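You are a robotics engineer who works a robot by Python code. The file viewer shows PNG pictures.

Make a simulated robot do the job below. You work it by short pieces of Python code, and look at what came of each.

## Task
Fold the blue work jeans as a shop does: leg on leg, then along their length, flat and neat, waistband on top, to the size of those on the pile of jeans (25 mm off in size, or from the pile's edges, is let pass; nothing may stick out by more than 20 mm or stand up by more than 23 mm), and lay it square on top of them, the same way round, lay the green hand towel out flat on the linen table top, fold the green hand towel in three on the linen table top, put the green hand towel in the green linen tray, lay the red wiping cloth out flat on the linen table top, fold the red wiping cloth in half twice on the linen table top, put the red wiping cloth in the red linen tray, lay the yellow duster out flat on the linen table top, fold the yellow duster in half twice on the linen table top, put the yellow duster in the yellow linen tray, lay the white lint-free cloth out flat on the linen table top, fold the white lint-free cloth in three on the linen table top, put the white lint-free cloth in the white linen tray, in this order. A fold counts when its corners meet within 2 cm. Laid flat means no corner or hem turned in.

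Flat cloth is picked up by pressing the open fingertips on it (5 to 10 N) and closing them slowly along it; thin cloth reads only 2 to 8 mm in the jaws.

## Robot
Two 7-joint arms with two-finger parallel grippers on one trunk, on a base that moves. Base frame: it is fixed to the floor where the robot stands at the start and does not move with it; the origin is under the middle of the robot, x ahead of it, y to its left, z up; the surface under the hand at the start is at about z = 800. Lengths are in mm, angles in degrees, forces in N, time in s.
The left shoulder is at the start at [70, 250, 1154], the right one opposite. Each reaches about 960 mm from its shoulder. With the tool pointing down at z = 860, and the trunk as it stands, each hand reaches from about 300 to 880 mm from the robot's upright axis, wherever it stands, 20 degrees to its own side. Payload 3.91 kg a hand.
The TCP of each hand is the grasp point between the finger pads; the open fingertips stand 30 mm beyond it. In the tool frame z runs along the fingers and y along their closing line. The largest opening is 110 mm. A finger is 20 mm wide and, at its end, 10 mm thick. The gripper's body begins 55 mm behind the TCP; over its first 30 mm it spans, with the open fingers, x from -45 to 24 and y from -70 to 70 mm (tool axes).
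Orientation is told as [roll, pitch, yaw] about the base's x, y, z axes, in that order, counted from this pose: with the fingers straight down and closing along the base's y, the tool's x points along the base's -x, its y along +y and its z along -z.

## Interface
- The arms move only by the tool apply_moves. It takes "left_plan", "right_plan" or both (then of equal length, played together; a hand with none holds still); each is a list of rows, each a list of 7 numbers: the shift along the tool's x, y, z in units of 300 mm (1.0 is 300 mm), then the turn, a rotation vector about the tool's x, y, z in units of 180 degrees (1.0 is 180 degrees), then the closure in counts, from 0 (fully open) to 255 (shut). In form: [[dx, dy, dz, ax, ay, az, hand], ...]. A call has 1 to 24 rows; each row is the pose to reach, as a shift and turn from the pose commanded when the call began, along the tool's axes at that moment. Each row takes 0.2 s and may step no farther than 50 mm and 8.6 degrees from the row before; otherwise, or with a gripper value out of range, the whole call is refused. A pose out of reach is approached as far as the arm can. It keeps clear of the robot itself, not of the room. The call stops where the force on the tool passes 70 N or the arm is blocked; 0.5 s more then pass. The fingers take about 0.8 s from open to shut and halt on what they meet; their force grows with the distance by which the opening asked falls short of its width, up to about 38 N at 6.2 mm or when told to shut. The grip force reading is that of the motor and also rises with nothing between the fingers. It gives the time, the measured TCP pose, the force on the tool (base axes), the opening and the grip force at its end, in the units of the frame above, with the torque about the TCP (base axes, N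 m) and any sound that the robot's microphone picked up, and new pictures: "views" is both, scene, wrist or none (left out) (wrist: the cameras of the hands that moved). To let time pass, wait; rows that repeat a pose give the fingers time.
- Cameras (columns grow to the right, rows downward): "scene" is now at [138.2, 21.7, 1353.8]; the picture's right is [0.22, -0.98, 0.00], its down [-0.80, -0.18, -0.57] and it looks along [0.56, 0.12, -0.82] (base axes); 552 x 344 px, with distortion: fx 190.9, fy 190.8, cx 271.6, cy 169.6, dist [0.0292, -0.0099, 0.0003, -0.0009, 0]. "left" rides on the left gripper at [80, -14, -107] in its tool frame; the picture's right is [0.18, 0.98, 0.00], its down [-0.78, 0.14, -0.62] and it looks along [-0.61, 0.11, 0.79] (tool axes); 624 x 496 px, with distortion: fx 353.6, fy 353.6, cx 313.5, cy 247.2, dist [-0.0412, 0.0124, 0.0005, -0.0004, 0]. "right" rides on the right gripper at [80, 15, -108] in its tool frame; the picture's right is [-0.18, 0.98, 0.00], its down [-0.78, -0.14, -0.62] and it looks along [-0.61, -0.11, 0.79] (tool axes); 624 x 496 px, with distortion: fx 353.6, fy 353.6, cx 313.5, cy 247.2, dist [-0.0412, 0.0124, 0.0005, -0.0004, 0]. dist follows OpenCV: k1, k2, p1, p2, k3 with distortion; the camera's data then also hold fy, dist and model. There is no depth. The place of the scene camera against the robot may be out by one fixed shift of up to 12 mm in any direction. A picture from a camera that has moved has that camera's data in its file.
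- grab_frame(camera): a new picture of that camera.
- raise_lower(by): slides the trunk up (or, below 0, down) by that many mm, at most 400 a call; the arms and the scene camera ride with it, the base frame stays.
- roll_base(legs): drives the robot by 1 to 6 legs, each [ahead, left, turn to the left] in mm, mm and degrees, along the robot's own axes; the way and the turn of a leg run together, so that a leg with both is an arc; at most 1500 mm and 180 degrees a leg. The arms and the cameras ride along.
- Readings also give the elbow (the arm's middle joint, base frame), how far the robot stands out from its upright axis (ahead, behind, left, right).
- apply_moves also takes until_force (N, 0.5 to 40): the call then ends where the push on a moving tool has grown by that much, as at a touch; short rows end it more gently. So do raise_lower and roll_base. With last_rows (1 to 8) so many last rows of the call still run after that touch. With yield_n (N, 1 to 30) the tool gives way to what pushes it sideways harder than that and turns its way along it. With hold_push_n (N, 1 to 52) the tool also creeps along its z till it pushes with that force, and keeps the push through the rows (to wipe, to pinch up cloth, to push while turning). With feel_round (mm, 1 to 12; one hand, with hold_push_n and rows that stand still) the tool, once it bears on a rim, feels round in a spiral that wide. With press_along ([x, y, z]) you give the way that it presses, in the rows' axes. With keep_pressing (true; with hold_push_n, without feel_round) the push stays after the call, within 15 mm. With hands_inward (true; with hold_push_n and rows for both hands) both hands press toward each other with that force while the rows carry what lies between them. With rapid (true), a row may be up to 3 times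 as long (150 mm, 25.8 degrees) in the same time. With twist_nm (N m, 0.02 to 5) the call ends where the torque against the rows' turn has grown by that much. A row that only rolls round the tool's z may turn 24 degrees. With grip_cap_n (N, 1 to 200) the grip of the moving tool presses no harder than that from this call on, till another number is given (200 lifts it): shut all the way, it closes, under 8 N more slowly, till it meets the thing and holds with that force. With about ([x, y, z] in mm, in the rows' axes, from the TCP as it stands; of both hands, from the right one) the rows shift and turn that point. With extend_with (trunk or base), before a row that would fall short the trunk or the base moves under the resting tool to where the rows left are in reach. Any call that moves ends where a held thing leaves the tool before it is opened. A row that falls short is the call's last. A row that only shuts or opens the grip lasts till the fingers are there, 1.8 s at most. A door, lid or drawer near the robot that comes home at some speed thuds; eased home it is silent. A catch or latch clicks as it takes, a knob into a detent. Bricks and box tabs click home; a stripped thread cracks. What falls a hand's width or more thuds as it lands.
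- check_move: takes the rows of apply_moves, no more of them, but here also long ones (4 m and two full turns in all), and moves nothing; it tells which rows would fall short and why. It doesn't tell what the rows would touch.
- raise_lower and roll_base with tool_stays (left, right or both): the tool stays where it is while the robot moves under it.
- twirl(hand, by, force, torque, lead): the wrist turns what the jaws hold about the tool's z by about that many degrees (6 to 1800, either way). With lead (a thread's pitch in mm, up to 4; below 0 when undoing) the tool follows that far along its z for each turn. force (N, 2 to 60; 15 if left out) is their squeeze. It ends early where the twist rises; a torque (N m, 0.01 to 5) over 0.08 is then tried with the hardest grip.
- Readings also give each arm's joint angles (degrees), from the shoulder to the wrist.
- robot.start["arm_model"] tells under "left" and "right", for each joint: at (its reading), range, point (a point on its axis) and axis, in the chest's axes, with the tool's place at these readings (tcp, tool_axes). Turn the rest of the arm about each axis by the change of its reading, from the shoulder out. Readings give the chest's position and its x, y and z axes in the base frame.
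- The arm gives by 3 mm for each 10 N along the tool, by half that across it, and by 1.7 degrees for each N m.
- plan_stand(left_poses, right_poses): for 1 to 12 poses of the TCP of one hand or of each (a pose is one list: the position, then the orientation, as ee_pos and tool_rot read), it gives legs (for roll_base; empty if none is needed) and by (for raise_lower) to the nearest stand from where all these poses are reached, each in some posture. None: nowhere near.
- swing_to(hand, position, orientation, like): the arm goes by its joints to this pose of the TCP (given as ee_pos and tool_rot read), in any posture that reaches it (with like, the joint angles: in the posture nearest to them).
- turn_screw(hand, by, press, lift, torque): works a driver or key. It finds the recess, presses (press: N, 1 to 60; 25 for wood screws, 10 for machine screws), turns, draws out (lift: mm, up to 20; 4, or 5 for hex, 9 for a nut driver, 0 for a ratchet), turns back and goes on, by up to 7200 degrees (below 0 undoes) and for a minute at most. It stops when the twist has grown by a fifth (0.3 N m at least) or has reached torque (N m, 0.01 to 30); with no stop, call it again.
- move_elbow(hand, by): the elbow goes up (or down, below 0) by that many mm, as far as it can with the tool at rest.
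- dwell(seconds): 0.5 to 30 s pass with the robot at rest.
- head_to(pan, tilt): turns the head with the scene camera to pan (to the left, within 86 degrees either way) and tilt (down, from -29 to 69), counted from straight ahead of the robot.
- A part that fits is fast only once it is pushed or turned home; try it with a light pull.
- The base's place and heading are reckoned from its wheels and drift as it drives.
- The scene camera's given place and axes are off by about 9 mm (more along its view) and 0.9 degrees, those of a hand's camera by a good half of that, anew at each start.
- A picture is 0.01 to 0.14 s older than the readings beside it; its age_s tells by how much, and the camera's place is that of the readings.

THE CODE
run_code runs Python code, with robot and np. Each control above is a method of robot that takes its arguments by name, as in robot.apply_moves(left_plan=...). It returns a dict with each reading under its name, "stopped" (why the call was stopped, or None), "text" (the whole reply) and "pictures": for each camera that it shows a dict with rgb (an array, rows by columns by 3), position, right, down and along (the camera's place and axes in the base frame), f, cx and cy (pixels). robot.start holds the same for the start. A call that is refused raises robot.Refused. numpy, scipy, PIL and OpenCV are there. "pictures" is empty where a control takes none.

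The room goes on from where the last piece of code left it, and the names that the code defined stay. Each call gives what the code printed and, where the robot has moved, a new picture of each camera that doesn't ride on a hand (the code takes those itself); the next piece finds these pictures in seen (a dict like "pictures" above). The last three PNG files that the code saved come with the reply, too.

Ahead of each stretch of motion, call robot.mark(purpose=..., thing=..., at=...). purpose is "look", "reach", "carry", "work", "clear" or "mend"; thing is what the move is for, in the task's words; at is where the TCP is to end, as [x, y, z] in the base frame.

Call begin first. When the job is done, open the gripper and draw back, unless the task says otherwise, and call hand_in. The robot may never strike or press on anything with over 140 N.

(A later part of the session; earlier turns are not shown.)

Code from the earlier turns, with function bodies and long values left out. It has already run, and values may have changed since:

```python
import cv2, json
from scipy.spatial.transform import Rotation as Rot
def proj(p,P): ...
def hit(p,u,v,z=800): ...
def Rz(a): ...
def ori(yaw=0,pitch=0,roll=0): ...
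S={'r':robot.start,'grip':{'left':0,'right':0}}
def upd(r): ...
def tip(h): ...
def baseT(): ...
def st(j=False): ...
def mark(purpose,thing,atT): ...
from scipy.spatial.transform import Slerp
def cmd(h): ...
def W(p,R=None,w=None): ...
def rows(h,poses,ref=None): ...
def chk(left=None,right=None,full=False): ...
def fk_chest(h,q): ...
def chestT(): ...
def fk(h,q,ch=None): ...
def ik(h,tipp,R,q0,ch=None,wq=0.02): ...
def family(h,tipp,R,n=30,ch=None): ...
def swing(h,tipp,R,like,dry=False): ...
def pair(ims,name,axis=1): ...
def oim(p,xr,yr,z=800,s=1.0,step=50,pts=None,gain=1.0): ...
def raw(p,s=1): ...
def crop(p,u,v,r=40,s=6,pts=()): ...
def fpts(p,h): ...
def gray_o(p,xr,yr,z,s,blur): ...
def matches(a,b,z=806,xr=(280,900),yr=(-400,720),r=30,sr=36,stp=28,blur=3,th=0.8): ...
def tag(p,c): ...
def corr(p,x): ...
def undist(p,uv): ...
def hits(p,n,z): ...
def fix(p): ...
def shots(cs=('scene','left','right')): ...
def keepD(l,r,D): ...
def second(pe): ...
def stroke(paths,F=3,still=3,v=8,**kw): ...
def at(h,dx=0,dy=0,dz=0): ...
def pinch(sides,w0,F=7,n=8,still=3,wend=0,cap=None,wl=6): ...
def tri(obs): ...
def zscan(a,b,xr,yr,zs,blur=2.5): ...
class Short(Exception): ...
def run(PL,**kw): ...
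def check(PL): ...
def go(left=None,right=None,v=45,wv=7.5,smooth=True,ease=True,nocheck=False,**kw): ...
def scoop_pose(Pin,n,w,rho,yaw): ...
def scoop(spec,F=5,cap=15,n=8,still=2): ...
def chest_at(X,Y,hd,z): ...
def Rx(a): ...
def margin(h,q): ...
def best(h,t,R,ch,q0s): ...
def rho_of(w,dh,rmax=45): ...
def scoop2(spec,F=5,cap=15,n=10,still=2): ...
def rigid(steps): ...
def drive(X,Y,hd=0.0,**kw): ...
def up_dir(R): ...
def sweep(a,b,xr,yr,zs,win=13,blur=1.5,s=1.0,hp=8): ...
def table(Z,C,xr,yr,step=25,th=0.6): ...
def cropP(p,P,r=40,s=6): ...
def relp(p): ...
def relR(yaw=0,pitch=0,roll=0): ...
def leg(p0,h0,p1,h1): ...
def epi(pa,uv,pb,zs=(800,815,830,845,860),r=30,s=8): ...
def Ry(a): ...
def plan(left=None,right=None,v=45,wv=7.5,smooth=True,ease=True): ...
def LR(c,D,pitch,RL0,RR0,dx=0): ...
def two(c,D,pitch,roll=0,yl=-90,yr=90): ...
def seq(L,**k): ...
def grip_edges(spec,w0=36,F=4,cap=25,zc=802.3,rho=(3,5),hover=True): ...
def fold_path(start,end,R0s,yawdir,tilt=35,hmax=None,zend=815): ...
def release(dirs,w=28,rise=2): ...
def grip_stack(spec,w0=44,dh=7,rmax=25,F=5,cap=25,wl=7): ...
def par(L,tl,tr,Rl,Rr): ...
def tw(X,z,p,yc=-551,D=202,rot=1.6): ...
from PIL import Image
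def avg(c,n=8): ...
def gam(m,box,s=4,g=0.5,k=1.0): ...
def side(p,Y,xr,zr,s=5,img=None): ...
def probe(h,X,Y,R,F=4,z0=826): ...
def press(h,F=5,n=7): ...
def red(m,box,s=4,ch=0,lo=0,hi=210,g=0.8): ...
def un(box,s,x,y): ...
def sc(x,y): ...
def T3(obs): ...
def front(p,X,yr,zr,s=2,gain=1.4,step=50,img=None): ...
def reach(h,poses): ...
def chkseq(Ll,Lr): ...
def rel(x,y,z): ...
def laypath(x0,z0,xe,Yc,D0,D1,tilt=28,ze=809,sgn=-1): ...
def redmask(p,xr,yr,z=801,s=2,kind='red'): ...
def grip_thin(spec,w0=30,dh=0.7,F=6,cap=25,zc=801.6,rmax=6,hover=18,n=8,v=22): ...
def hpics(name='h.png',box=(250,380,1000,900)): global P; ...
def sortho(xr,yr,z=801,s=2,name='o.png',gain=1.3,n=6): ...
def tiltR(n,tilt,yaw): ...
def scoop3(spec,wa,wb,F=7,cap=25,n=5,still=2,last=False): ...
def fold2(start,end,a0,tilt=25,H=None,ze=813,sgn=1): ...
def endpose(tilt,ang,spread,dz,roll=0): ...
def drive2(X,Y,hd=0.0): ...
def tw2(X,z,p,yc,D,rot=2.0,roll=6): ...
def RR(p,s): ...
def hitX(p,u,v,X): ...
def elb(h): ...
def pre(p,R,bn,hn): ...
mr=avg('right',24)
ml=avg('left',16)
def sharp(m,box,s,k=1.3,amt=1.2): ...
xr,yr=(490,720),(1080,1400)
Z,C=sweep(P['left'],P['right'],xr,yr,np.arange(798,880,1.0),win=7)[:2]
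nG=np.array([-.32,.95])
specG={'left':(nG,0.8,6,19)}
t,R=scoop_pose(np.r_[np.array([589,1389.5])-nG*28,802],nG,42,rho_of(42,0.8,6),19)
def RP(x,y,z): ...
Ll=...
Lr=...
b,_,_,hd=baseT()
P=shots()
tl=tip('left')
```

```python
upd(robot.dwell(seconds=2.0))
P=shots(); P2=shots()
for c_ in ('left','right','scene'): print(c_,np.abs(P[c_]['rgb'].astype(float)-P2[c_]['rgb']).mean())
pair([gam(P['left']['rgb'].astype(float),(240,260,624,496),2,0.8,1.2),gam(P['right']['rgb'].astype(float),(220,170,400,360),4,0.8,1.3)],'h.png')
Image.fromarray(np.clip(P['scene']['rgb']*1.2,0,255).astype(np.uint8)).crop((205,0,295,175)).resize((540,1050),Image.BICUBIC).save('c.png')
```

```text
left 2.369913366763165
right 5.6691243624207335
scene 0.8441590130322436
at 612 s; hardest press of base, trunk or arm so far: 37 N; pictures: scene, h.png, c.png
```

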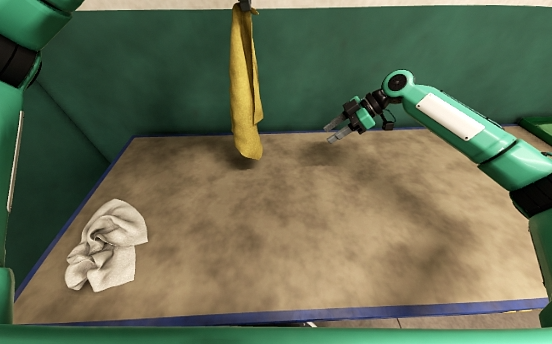

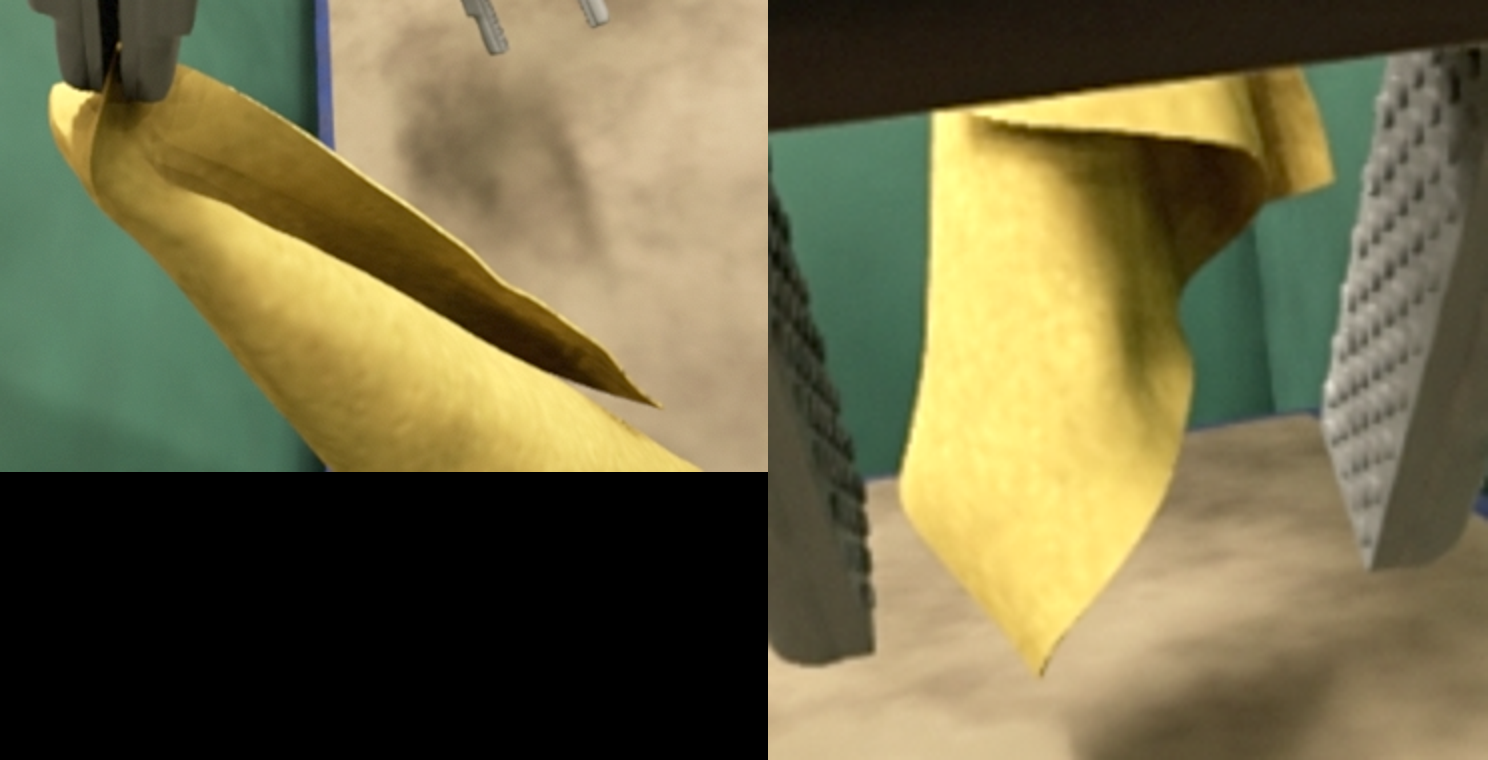

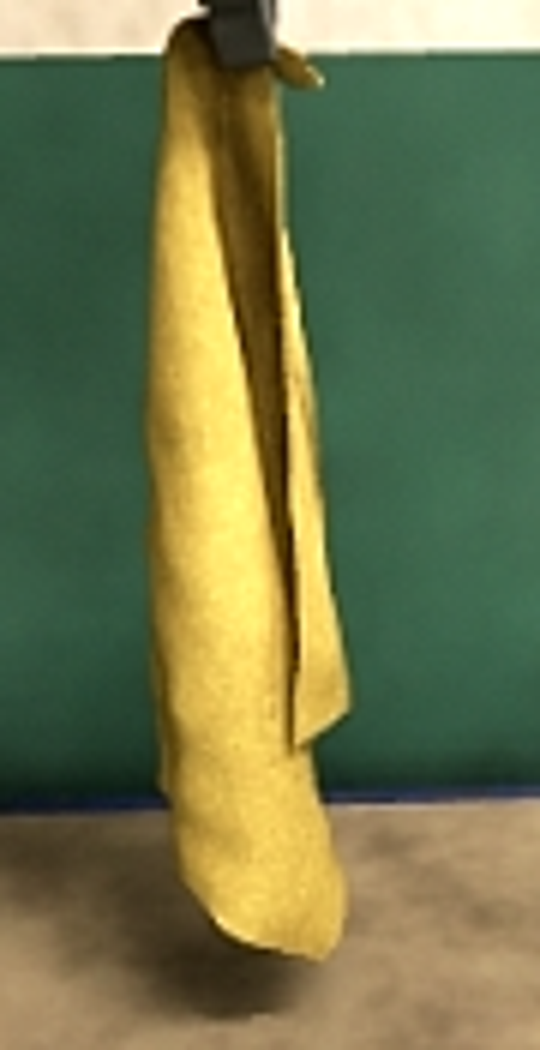

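```python
def sc2(x,y): return (205+(x+.5)/6-.5,(y+.5)/6-.5)
E_l=un((240,260),2,661,407); E_s=sc2(297,750)
print('E',T3([(P['left'],*E_l),(P['scene'],*E_s)]))
XE=tri([(P['left'],*E_l),(P['scene'],*E_s)])
u,v=np.array(proj(P['right'],XE)).ravel(); print('in right crop',(623-u-220)*4+768,(495-v-170)*4)
print('bottom',T3([(P['right'],*un((220,170),4,1042-768,677)),(P['scene'],*sc2(322,962))]))
print('flap bend',T3([(P['right'],*un((220,170),4,1200-768,138)),(P['scene'],*sc2(350,710))]))
print('other corner',T3([(P['right'],*un((220,170),4,1333-768,182)),(P['scene'],*sc2(162,790))]))
```

```text
E (array([ 641.6,  852.6, 1016. ]), [array([-0.8, -1.4]), array([ 0.3, -0.2])])
in right crop 932.3497081180972 127.01848628306766
bottom (array([648.5, 850.7, 862.1]), [array([ 0.9, -1.5]), array([-0.1, -0.5])])
flap bend (array([ 705.9,  829.2, 1002.1]), [array([ 1.4, -2.9]), array([ 0.1, -1. ])])
other corner (array([749.3, 944.1, 956.4]), [array([ 13.5, -22. ]), array([ 0.7, -9.7])])
at 612 s; hardest press of base, trunk or arm so far: 37 N; pictures: none, as the robot has not moved
```

```python
RE=ori(-8,-90,0)
Lr=[W([600,700,1000],Rot.from_rotvec(Rot.from_matrix(RE@cmd('right')[1].T).as_rotvec()*0.5).as_matrix()@cmd('right')[1],44),W([578,845,1030],RE,36)]
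print(check(plan(None,Lr,35)))
```

```text
every row is in reach
at 612 s; hardest press of base, trunk or arm so far: 37 N; pictures: scene
```

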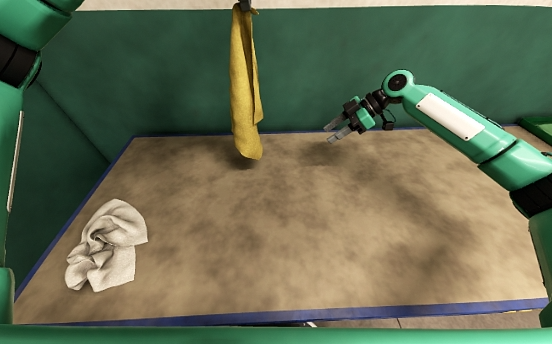

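```python
mark('reach','yellow duster',[632,848,1028])
go(None,Lr,v=35); st(True)
P=shots()
gam(avg('right',4),(130,150,500,496),3,0.8,1.2).save('a.png')
gam(avg('left',4),(340,260,624,496),3,0.8,1.2).save('b.png')
```

```text
STOP stopped in row 14 (right hand): the arm was blocked; the commanded pose is now the measured one
L tip [ 687.   852.6 1286.4] ypr [-93.5  -3.9  41.7] F [-0.4  0.6 -1. ] w 2.6 gf 23.0 
R tip [ 584.3  778.8 1020.8] ypr [ 52.2 -79.8 -42.6] F [-0.1  0.9  0.1] w 37.3 gf 0.1 
STOPPED stopped in row 14 (right hand): the arm was blocked; the commanded pose is now the measured one
["right joints allow a turn about the tool's z of: [120.0, -320.0]", 'the right forearm leant on something, up to 26 N', 'hardest press of base, trunk or arm so far: 37 N', 'stops so far: 1', 'stopped in row 14 (right hand): the arm was blocked; the commanded pose is now the measured one']
Traceback (most recent call last):
  File "code195", line 2, in <module>
    go(None,Lr,v=35); st(True)
    ~~^^^^^^^^^^^^^^
  File "code32", line 10, in go
    return run(PL,**kw)
  File "code30", line 13, in run
    if 'until_force' not in kw: st(); raise Short(r['stopped'])
                                      ^^^^^^^^^^^^^^^^^^^^^^^^^
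Short: stopped in row 14 (right hand): the arm was blocked; the commanded pose is now the measured one
at 617 s; hardest press of base, trunk or arm so far: 37 N; pictures: scene
```

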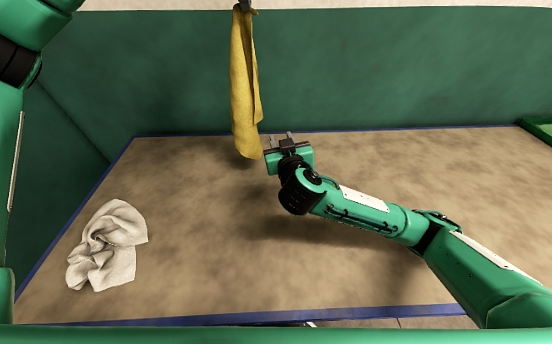

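```python
st(True); print(S['r']['right_elbow'],elb('right'))
family('right',[650,848,1028],RE,n=14)
```

```text
L tip [ 687.   852.6 1286.4] ypr [-93.5  -3.9  41.7] F [-0.4  0.6 -1. ] w 2.6 gf 23.0 [110  23 -71  88  72 -95 -29]
R tip [ 584.3  778.8 1020.8] ypr [ 52.2 -79.8 -42.6] F [-0.1  0.9  0.1] w 37.3 gf 0.1 [ 46  22 -65 130 -20 -86  54]
STOPPED stopped in row 14 (right hand): the arm was blocked; the commanded pose is now the measured one
["right joints allow a turn about the tool's z of: [120.0, -320.0]", 'the right forearm leant on something, up to 26 N', 'hardest press of base, trunk or arm so far: 37 N', 'stops so far: 1', 'stopped in row 14 (right hand): the arm was blocked; the commanded pose is now the measured one']
[265.3, 472.6, 886.3] [351.4096222 408.8073072 887.0017352]
[ 17 -23 -36 104 -65 -57  38] elbow [195. 708. 800.]
[ 17 -23 -36 104 -65 -57  38] elbow [195. 708. 800.]
[  33   -7  -52  104  127   77 -128] elbow [298. 604. 818.]
[ 34  -6 -53 104 -52 -78  52] elbow [303. 600. 821.]
[ 35  -6 -53 104 -52 -79  53] elbow [308. 596. 823.]
[ 46   1 -64 104 -42 -89  63] elbow [366. 550. 870.]
[  89    5 -107  104    0 -107  107] elbow [ 473.  526. 1133.]
[ 103   -1 -120  104 -164  105  -57] elbow [ 465.  564. 1221.]
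at 617 s; hardest press of base, trunk or arm so far: 37 N; pictures: none, as the robot has not moved
```

```python
mark('mend','yellow duster',list(tip('right')))
upd(robot.move_elbow(hand='right',by=190)); st(True); print(elb('right'))
RE=ori(0,-90,0)
print(check(plan(None,[W([590,846,1030],RE,36)],25)))
```

```text
L tip [ 687.5  853.1 1285.1] ypr [-93.5  -3.9  41.7] F [ 0.5 -0.9 -0.9] w 2.6 gf 23.2 [111  23 -71  88  72 -95 -29]
R tip [ 584.7  778.5 1020.5] ypr [ 52.3 -79.8 -42.7] F [-0.6  0.2  0.7] w 37.3 gf 0.2 [ 78  27 -96 130  -8 -94  85]
['hardest press of base, trunk or arm so far: 37 N', 'stops so far: 1']
[ 432.17535322  375.65542792 1063.99770561]
every row is in reach
at 619 s; hardest press of base, trunk or arm so far: 37 N; pictures: scene
```

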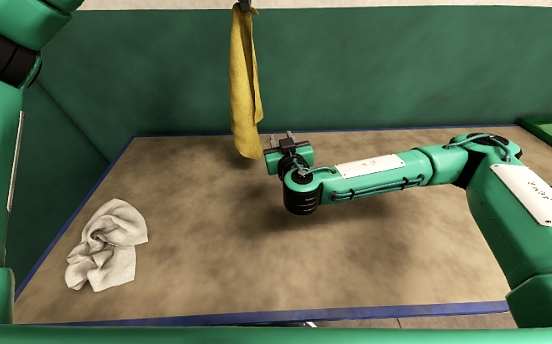

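```python
RE=ori(6,-90,0)
mark('reach','yellow duster',[632,848,1028])
go(None,[W([590,842,1030],RE,36)],v=25); st(True); print(elb('right'))
P=shots()
gam(avg('right',4),(130,150,500,496),3,0.8,1.2).save('a.png')
gam(avg('left',4),(340,260,624,496),3,0.8,1.2).save('b.png')
```

```text
L tip [ 687.4  853.3 1285.2] ypr [-93.5  -3.9  41.7] F [0.  0.7 0.1] w 2.6 gf 22.8 [110  23 -71  89  72 -95 -29]
R tip [ 589.6  841.2 1030.4] ypr [ 27.8 -89.7 -22.1] F [ 0.3 -0.6  0.4] w 35.4 gf 0.0 [  76   15  -96  120  -17 -100   91]
["right joints allow a turn about the tool's z of: [130.0, -200.0]", 'hardest press of base, trunk or arm so far: 37 N', 'stops so far: 1']
[ 452.1773544   455.18615242 1043.30767158]
at 620 s; hardest press of base, trunk or arm so far: 37 N; pictures: scene, a.png, b.png
```

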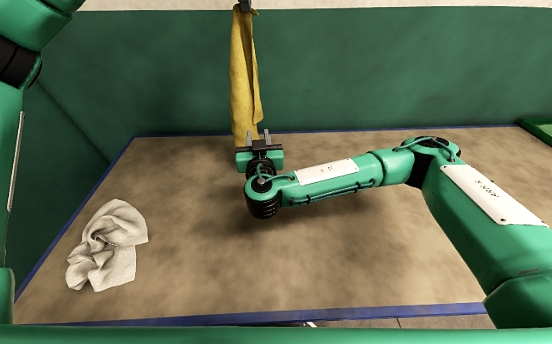

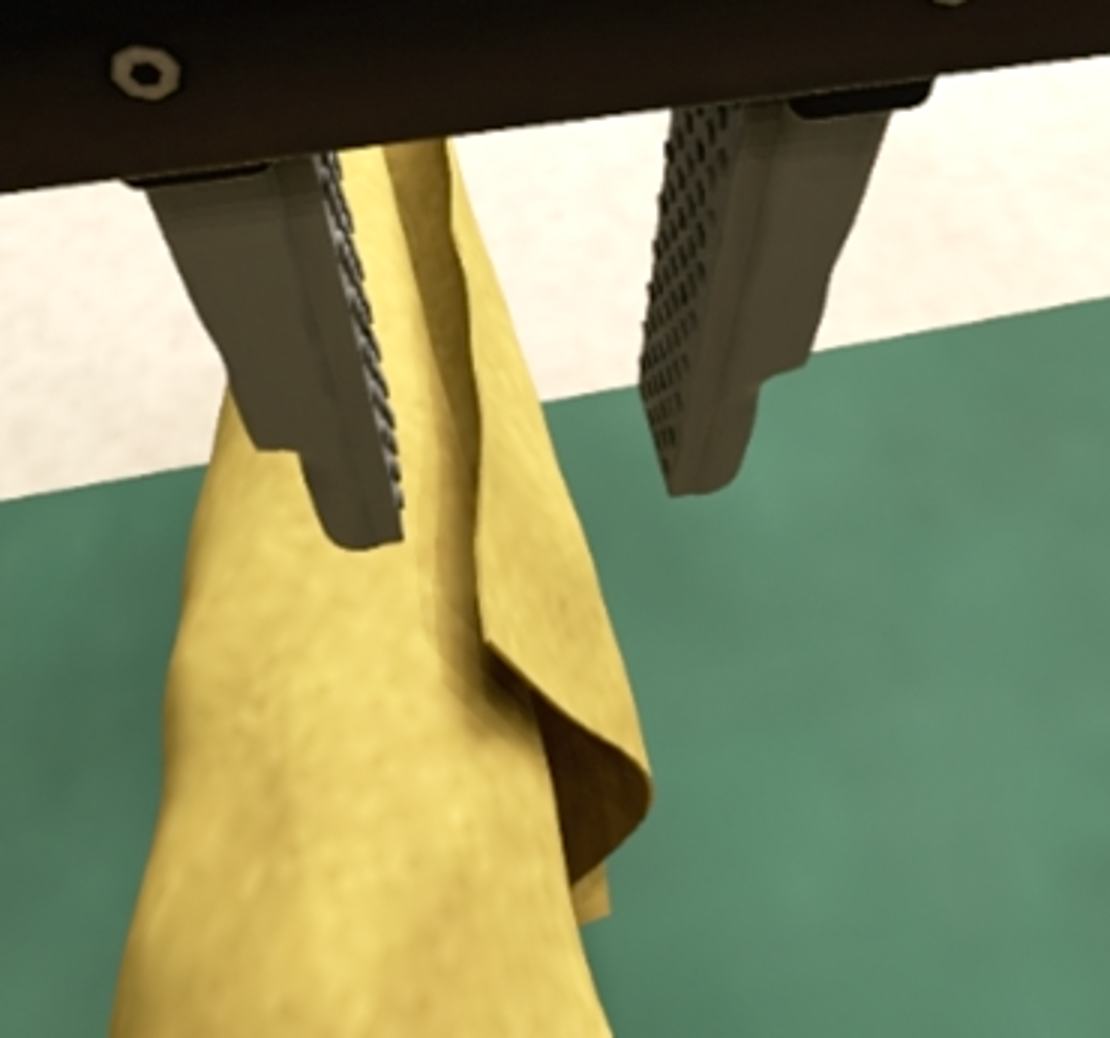

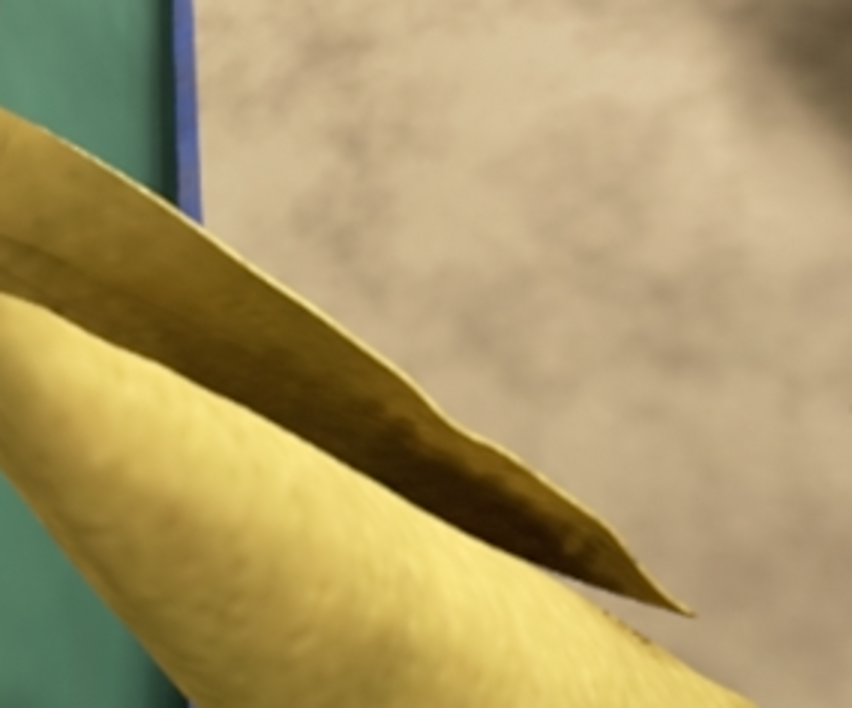

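```python
E_r=un((130,150),3,487,641); E_l=un((340,260),3,695,615)
print(T3([(P['right'],*E_r),(P['left'],*E_l)]))
for X in (635,645,655,665): print(X,hitX(P['right'],*E_r,X).round(1), 'hem up',hitX(P['right'],*un((130,150),3,474,540),X).round(1),'body edge',hitX(P['right'],*un((130,150),3,540,720),X+15).round(1))
```

```text
(array([ 640.4,  854.8, 1023.5]), [array([ 0.6, -0.3]), array([0.2, 0.6])])
635 [ 635.   853.9 1021.6] hem up [ 635.   853.5 1040.5] body edge [ 650.   848.1 1011. ]
645 [ 645.   854.8 1025.3] hem up [ 645.   854.4 1045.3] body edge [ 660.   848.6 1013.9]
655 [ 655.   855.7 1028.9] hem up [ 655.   855.2 1050. ] body edge [ 670.   849.1 1016.7]
665 [ 665.   856.6 1032.6] hem up [ 665.   856.1 1054.7] body edge [ 680.   849.7 1019.5]
at 620 s; hardest press of base, trunk or arm so far: 37 N; pictures: none, as the robot has not moved
```

```python
go(None,[W([630,846,1031],RE,32),W([648,845,1031],RE,32),W([655,832,1031],RE,32),W([663,823,1031],RE,30)],v=9,ease=False)
P=shots(); gam(P['right']['rgb'].astype(float),(130,150,500,496),2,0.8,1.2).save('a.png'); gam(P['left']['rgb'].astype(float),(340,260,624,496),3,0.8,1.2).save('b.png'); print(elb('right'))
```

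```text
[ 447.64173779  425.67811268 1053.44157146]
at 623 s; hardest press of base, trunk or arm so far: 37 N; pictures: scene, a.png, b.png
```

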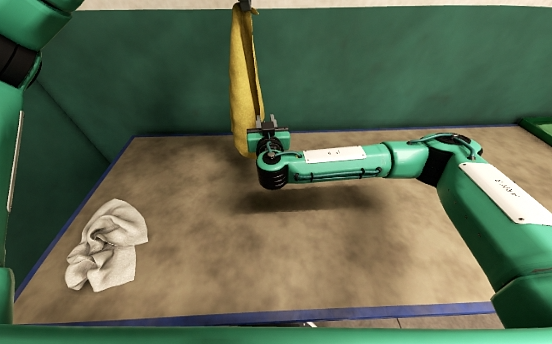

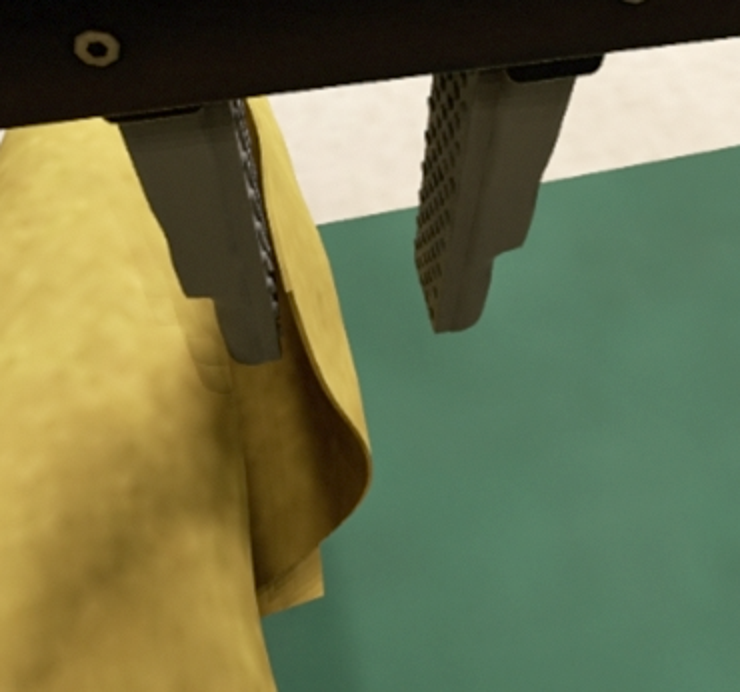

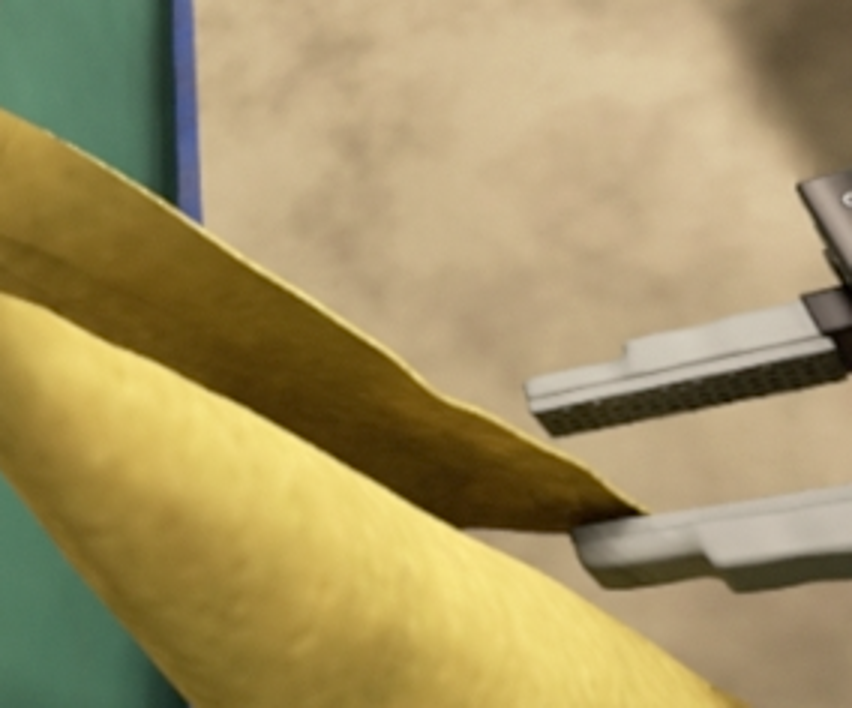

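```python
go(None,[W([664,826,1031],RE,12),W([664,828,1031],RE,0),W([664,828,1031],RE,0)],v=10,ease=False,grip_cap_n=25); st()
b=baseT()[0]; Yc=b[1]
Rl_end=Ry(-25)@Rx(-35)@ori(-90); Rr_end=Ry(-28)@Rx(8)@ori(90)
def mid(Ra,Rb,f): return Slerp([0,1],Rot.from_matrix([Ra,Rb]))(f).as_matrix()
Rl0,Rr0=cmd('left')[1],cmd('right')[1]
mark('work','yellow duster',[b[0]+775,Yc,1195])
Ll=[W([705,880,1275],mid(Rl0,Rl_end,.2)),W([735,905,1250],mid(Rl0,Rl_end,.5)),W([b[0]+775,Yc+122,1175],Rl_end)]
Lr=[W([685,785,1052],mid(Rr0,Rr_end,.2)),W([725,735,1090],mid(Rr0,Rr_end,.5)),W([b[0]+775,Yc-122,1175],Rr_end)]
print(check(plan(Ll,Lr,28)))
```

```text
L tip [ 687.5  853.2 1285.1] ypr [-93.5  -3.9  41.7] F [-0.5 -0.6 -0.3] w 2.6 gf 22.9 
R tip [ 663.7  828.5 1030.9] ypr [ 119.2  -89.7 -113. ] F [-0.5 -0.6  0.6] w 6.6 gf 0.0 
["right joints allow a turn about the tool's z of: [140.0, -320.0]", 'hardest press of base, trunk or arm so far: 37 N', 'stops so far: 1']
every row is in reach
at 625 s; hardest press of base, trunk or arm so far: 37 N; pictures: scene
```

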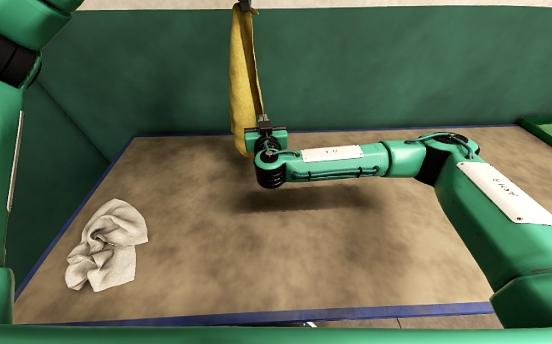

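```python
upd(robot.dwell(seconds=0.5)); st()
if S['r']['right_grip_force']>10 and 0.5<S['r']['right_gripper_width']<6:
    go(Ll,Lr,v=28); st(True); print(elb('right'))
    upd(robot.dwell(seconds=0.6))
    P=shots()
    front(P['scene'],b[0]+775,(int(Yc)-230,int(Yc)+230),(780,1240),2,img=avg('scene',4),gain=1.2).save('o.png')
    pair([raw(P['left'],1).rotate(180),raw(P['right'],1).rotate(180)],'h.png')
```

```text
L tip [ 687.5  853.2 1285.1] ypr [-93.5  -3.9  41.7] F [ 0.6 -0.3 -0.5] w 2.6 gf 22.8 
R tip [ 663.3  828.5 1030.8] ypr [ 80.4 -89.7 -74. ] F [ 0.3  0.5 -0.6] w 2.2 gf 22.2 
['hardest press of base, trunk or arm so far: 37 N', 'stops so far: 1']
L tip [ 779.7  918.3 1176.6] ypr [-106.7  -31.    29.8] F [ 0.   0.  -0.4] w 2.6 gf 23.0 [ 91  30 -59  70  93 -80 -58]
R tip [ 782.7  672.9 1174.6] ypr [ 93.5  -7.3 -28.1] F [-0.1  0.6 -0.6] w 2.2 gf 22.8 [ 119   24 -105   71  102  -71  -45]
["left joints allow a turn about the tool's z of: [110.0, -230.0]", "right joints allow a turn about the tool's z of: [220.0, -120.0]", 'hardest press of base, trunk or arm so far: 37 N', 'stops so far: 1']
[ 403.18839079  392.68168371 1320.20248713]
at 630 s; hardest press of base, trunk or arm so far: 37 N; pictures: scene, o.png, h.png
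```

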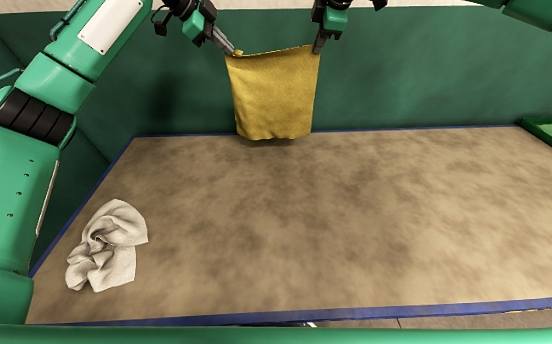

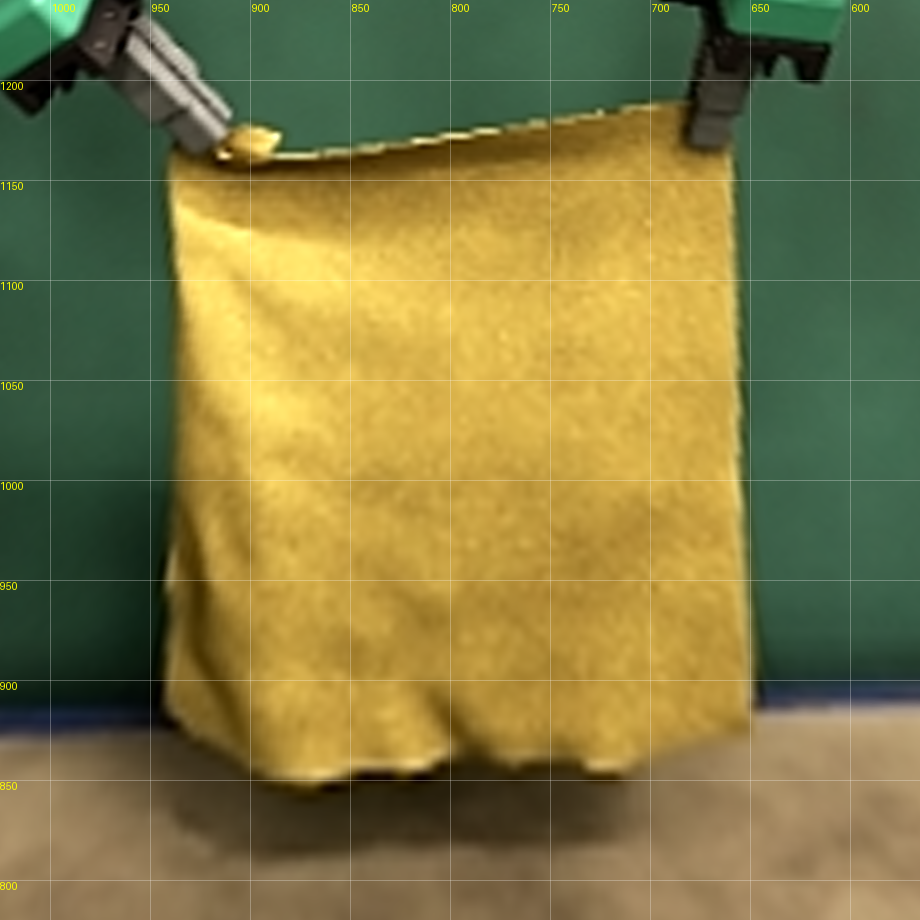

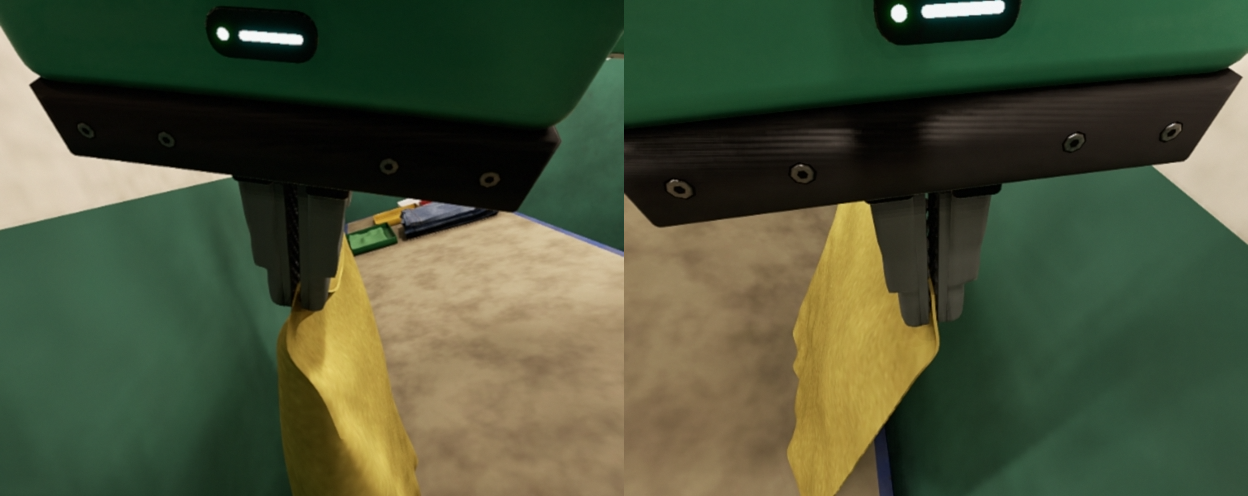

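```python
ms=avg('scene',16); ml=avg('left',12)
Image.fromarray(np.clip(ms*1.3,0,255).astype(np.uint8)).crop((210,35,260,75)).resize((1000,800),Image.BICUBIC).save('c.png')
gam(ml,(240,220,440,496),4,0.75,1.3).save('a.png')
```

```text
at 630 s; hardest press of base, trunk or arm so far: 37 N; pictures: c.png, a.png
```

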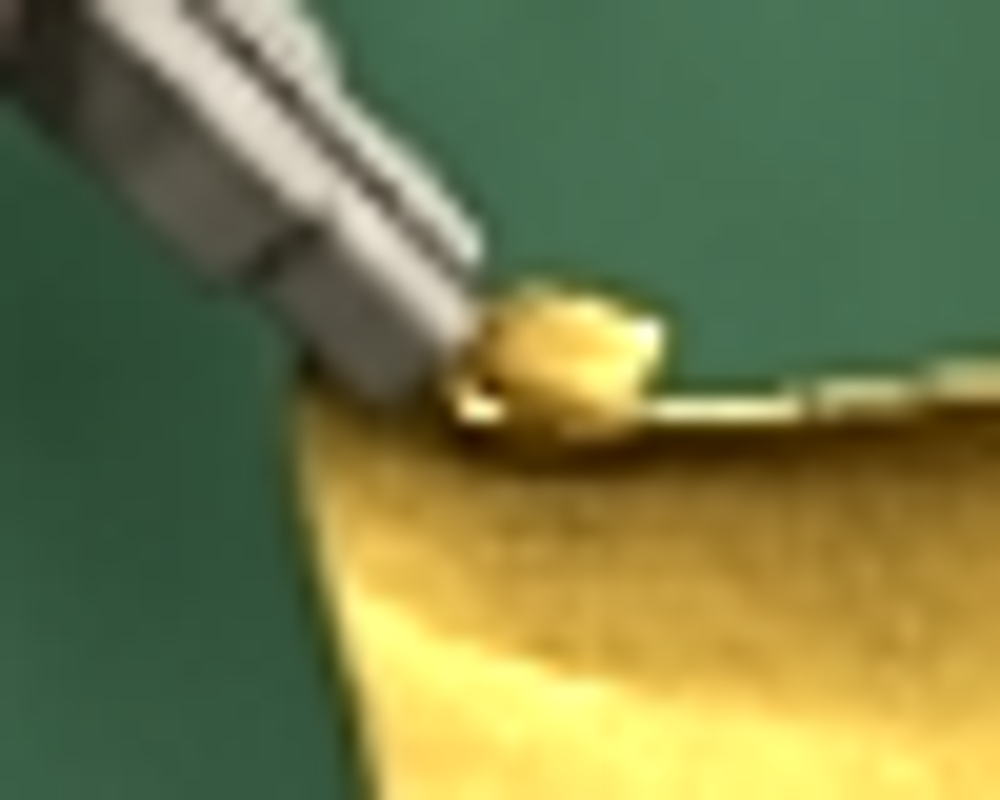

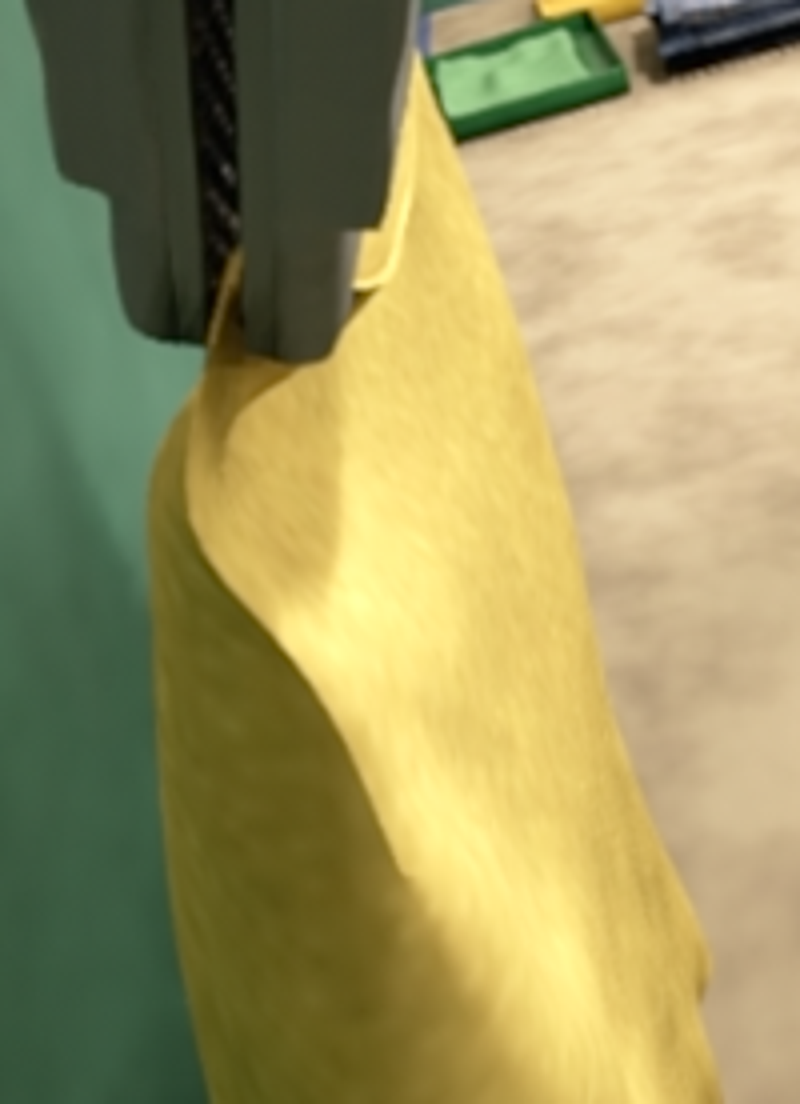

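```python
def laypath2(x0,z0,xe,y0,y1,D0,D1,Rend,ze=809):
    out={}
    prof=[(0.09,0.042),(0.217,0.148),(0.396,0.348),(0.60,0.571),(0.78,0.78),(0.908,0.92),(0.98,0.985),(1,1)]
    for h,s in (('left',1),('right',-1)):
        sl=Slerp([0,1],Rot.from_matrix([cmd(h)[1],Rend[h]]))
        out[h]=[W([x0,y0+s*D0/2,z0],cmd(h)[1])]+[W([x0+(xe-x0)*f,y0+(y1-y0)*f+s*(D0+(D1-D0)*g)/2,z0+(ze-z0)*g],sl(min(1,g*1.1)).as_matrix()) for f,g in prof]
    return out
Rend={'left':tiltR([-1,.7],26,-125),'right':tiltR([-1,0],26,90)}
LP=laypath2(b[0]+772,1140,b[0]+395,Yc-30,Yc-32,246,246,Rend,810)
mark('work','yellow duster',[b[0]+395,Yc-32,836])
go(**LP,v=26); st(True); print(elb('left'),elb('right'))
hpics(box=(0,200,1248,992))
q=sortho((330,830),(560,1020),gain=1.15)
pair([raw(P['left'],1).rotate(180),raw(P['right'],1).rotate(180)],'h.png')
```

```text
L tip [397.6 885.8 813.1] ypr [-124.9   -0.3   25.9] F [-0.2 -0.8  1.8] w 2.6 gf 22.8 [ 60  45 -88 142  39 -81 -28]
R tip [400.9 638.6 810.7] ypr [ 90.3   0.2 -26.1] F [0.5 1.  0. ] w 2.2 gf 22.7 [  95   37 -126  144   39  -79   27]
["left joints allow a turn about the tool's z of: [190.0, -280.0]", "right joints allow a turn about the tool's z of: [260.0, -220.0]", 'hardest press of base, trunk or arm so far: 37 N', 'stops so far: 1']
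[ 333.84857855 1308.76455237  995.24642953] [ 402.1499529   311.05557718 1154.62063253]
at 636 s; hardest press of base, trunk or arm so far: 37 N; pictures: scene, o.png, h.png
```

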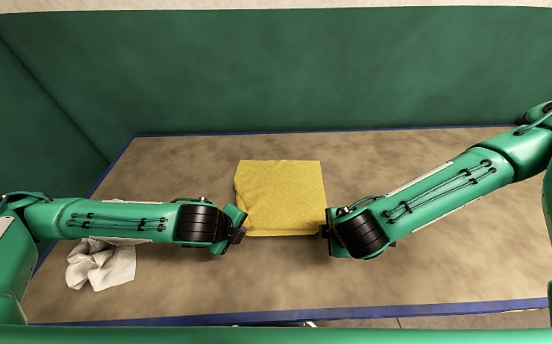

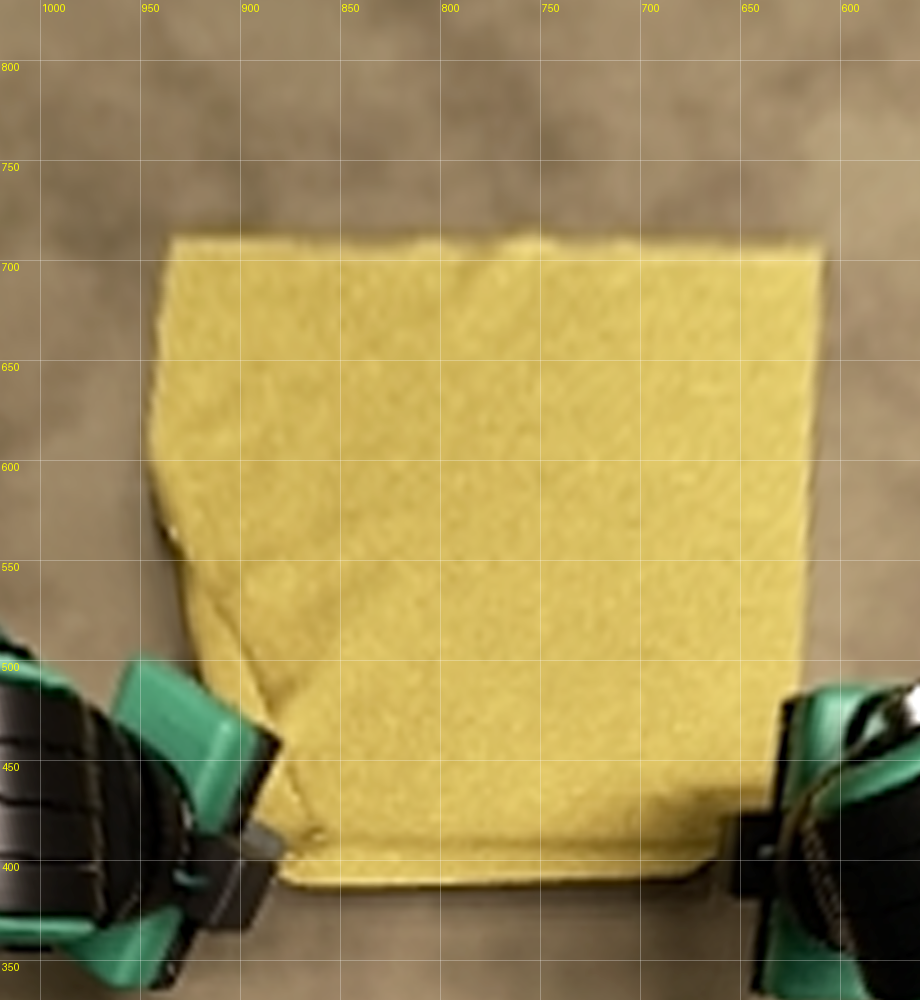

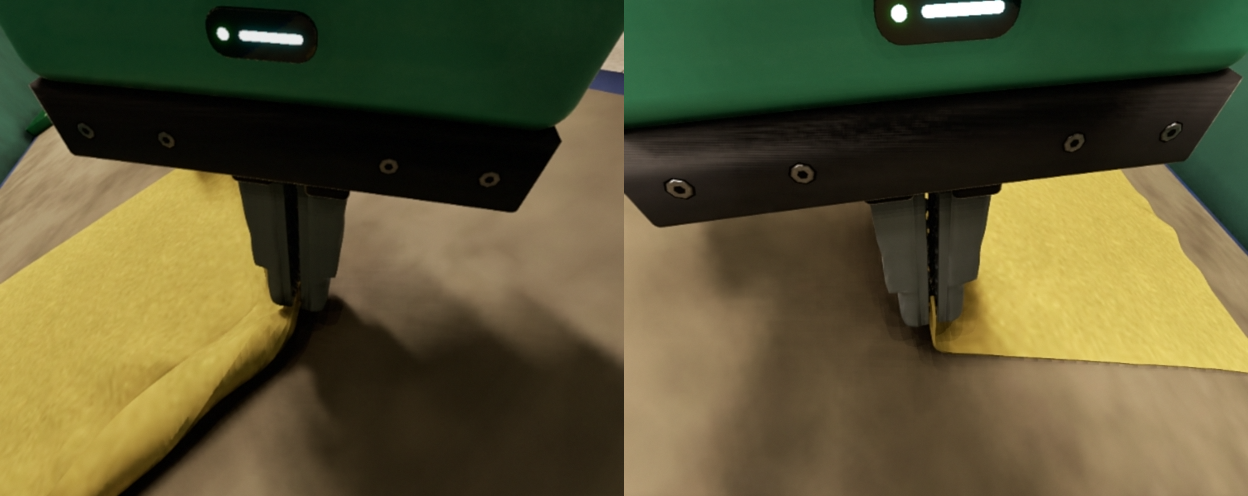

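```python
mark('clear','yellow duster',[420,900,890])
tl,tr=at('left'),at('right'); nl=np.array([-.82,.57,0])
go([W(tl+nl*3+[0,0,4],tiltR(nl,22,-125),16),W(tl+nl*9+[0,0,8],tiltR(nl,17,-125),28),W(tl+nl*16+[0,0,30],tiltR(nl,10,-125),32)],
   [W(tr+[-3,0,4],tiltR([-1,0],22,90),16),W(tr+[-9,0,8],tiltR([-1,0],17,90),28),W(tr+[-16,0,30],tiltR([-1,0],10,90),32)],v=10,ease=False)
go([W([400,900,880],ori(-70,0,0),40),W([420,900,885],ori(0,0,0),50)],[W([400,650,880],ori(60,0,0),30),W([420,680,890],ori(0,0,5),30)],v=35); st()
P=shots()
gam(avg('left',6),(100,180,560,496),2,0.9,1.2).save('a.png')
q=sortho((330,830),(560,1020),gain=1.15)
```

```text
L tip [419.5 899.9 885.7] ypr [-0.2  0.1 -0.3] F [-0.7 -0.2 -0.8] w 49.3 gf 0.1 
R tip [418.8 678.8 890.4] ypr [0.  0.1 5.1] F [ 1.4 -0.7  0.4] w 31.1 gf 0.0 
["left joints allow a turn about the tool's z of: [260.0, -80.0]", "right joints allow a turn about the tool's z of: [80.0, -260.0]", 'hardest press of base, trunk or arm so far: 37 N', 'stops so far: 1']
at 642 s; hardest press of base, trunk or arm so far: 37 N; pictures: scene, a.png, o.png
```

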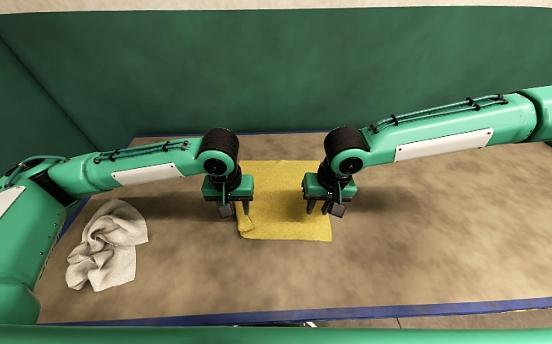

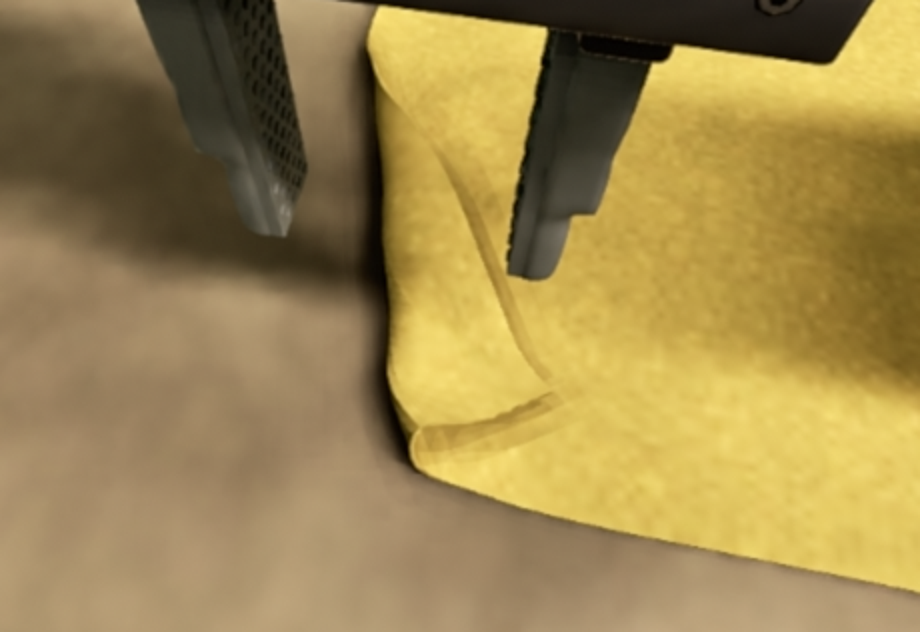

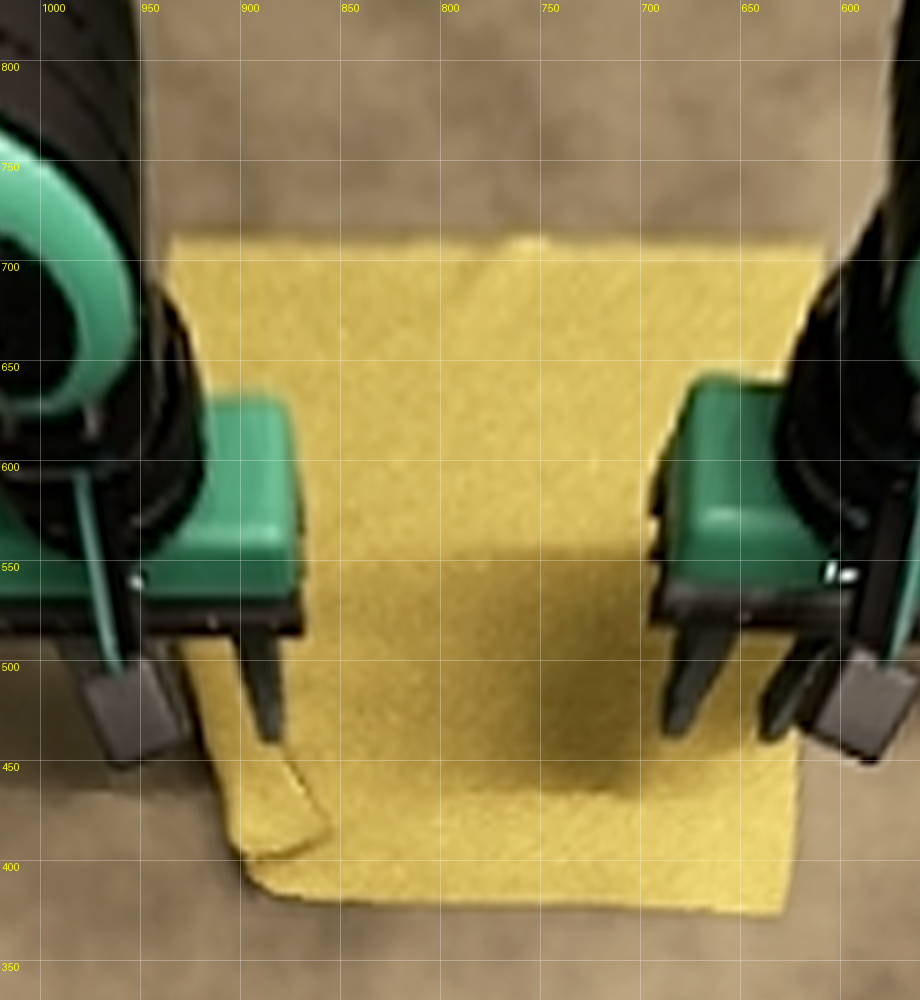

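```python
uv=un((100,180),2,556,390)
for z in (803,808,814): print(z,hit(P['left'],*uv,z).round(1))
u,v=np.array(proj(q,[415,854.5,801])).ravel()
print(T3([(P['left'],*uv),(q,u,v)]))
gam(avg('right',6),(0,250,300,496),3,0.9,1.2).save('b.png')
```

```text
803 [415.3 850.5 803. ]
808 [413.5 851.1 808. ]
814 [411.3 852.  814. ]
(array([410. , 852.6, 813.9]), [array([ 1.3, -1.9]), array([ 0.2, -0.4])])
at 642 s; hardest press of base, trunk or arm so far: 37 N; pictures: b.png
```

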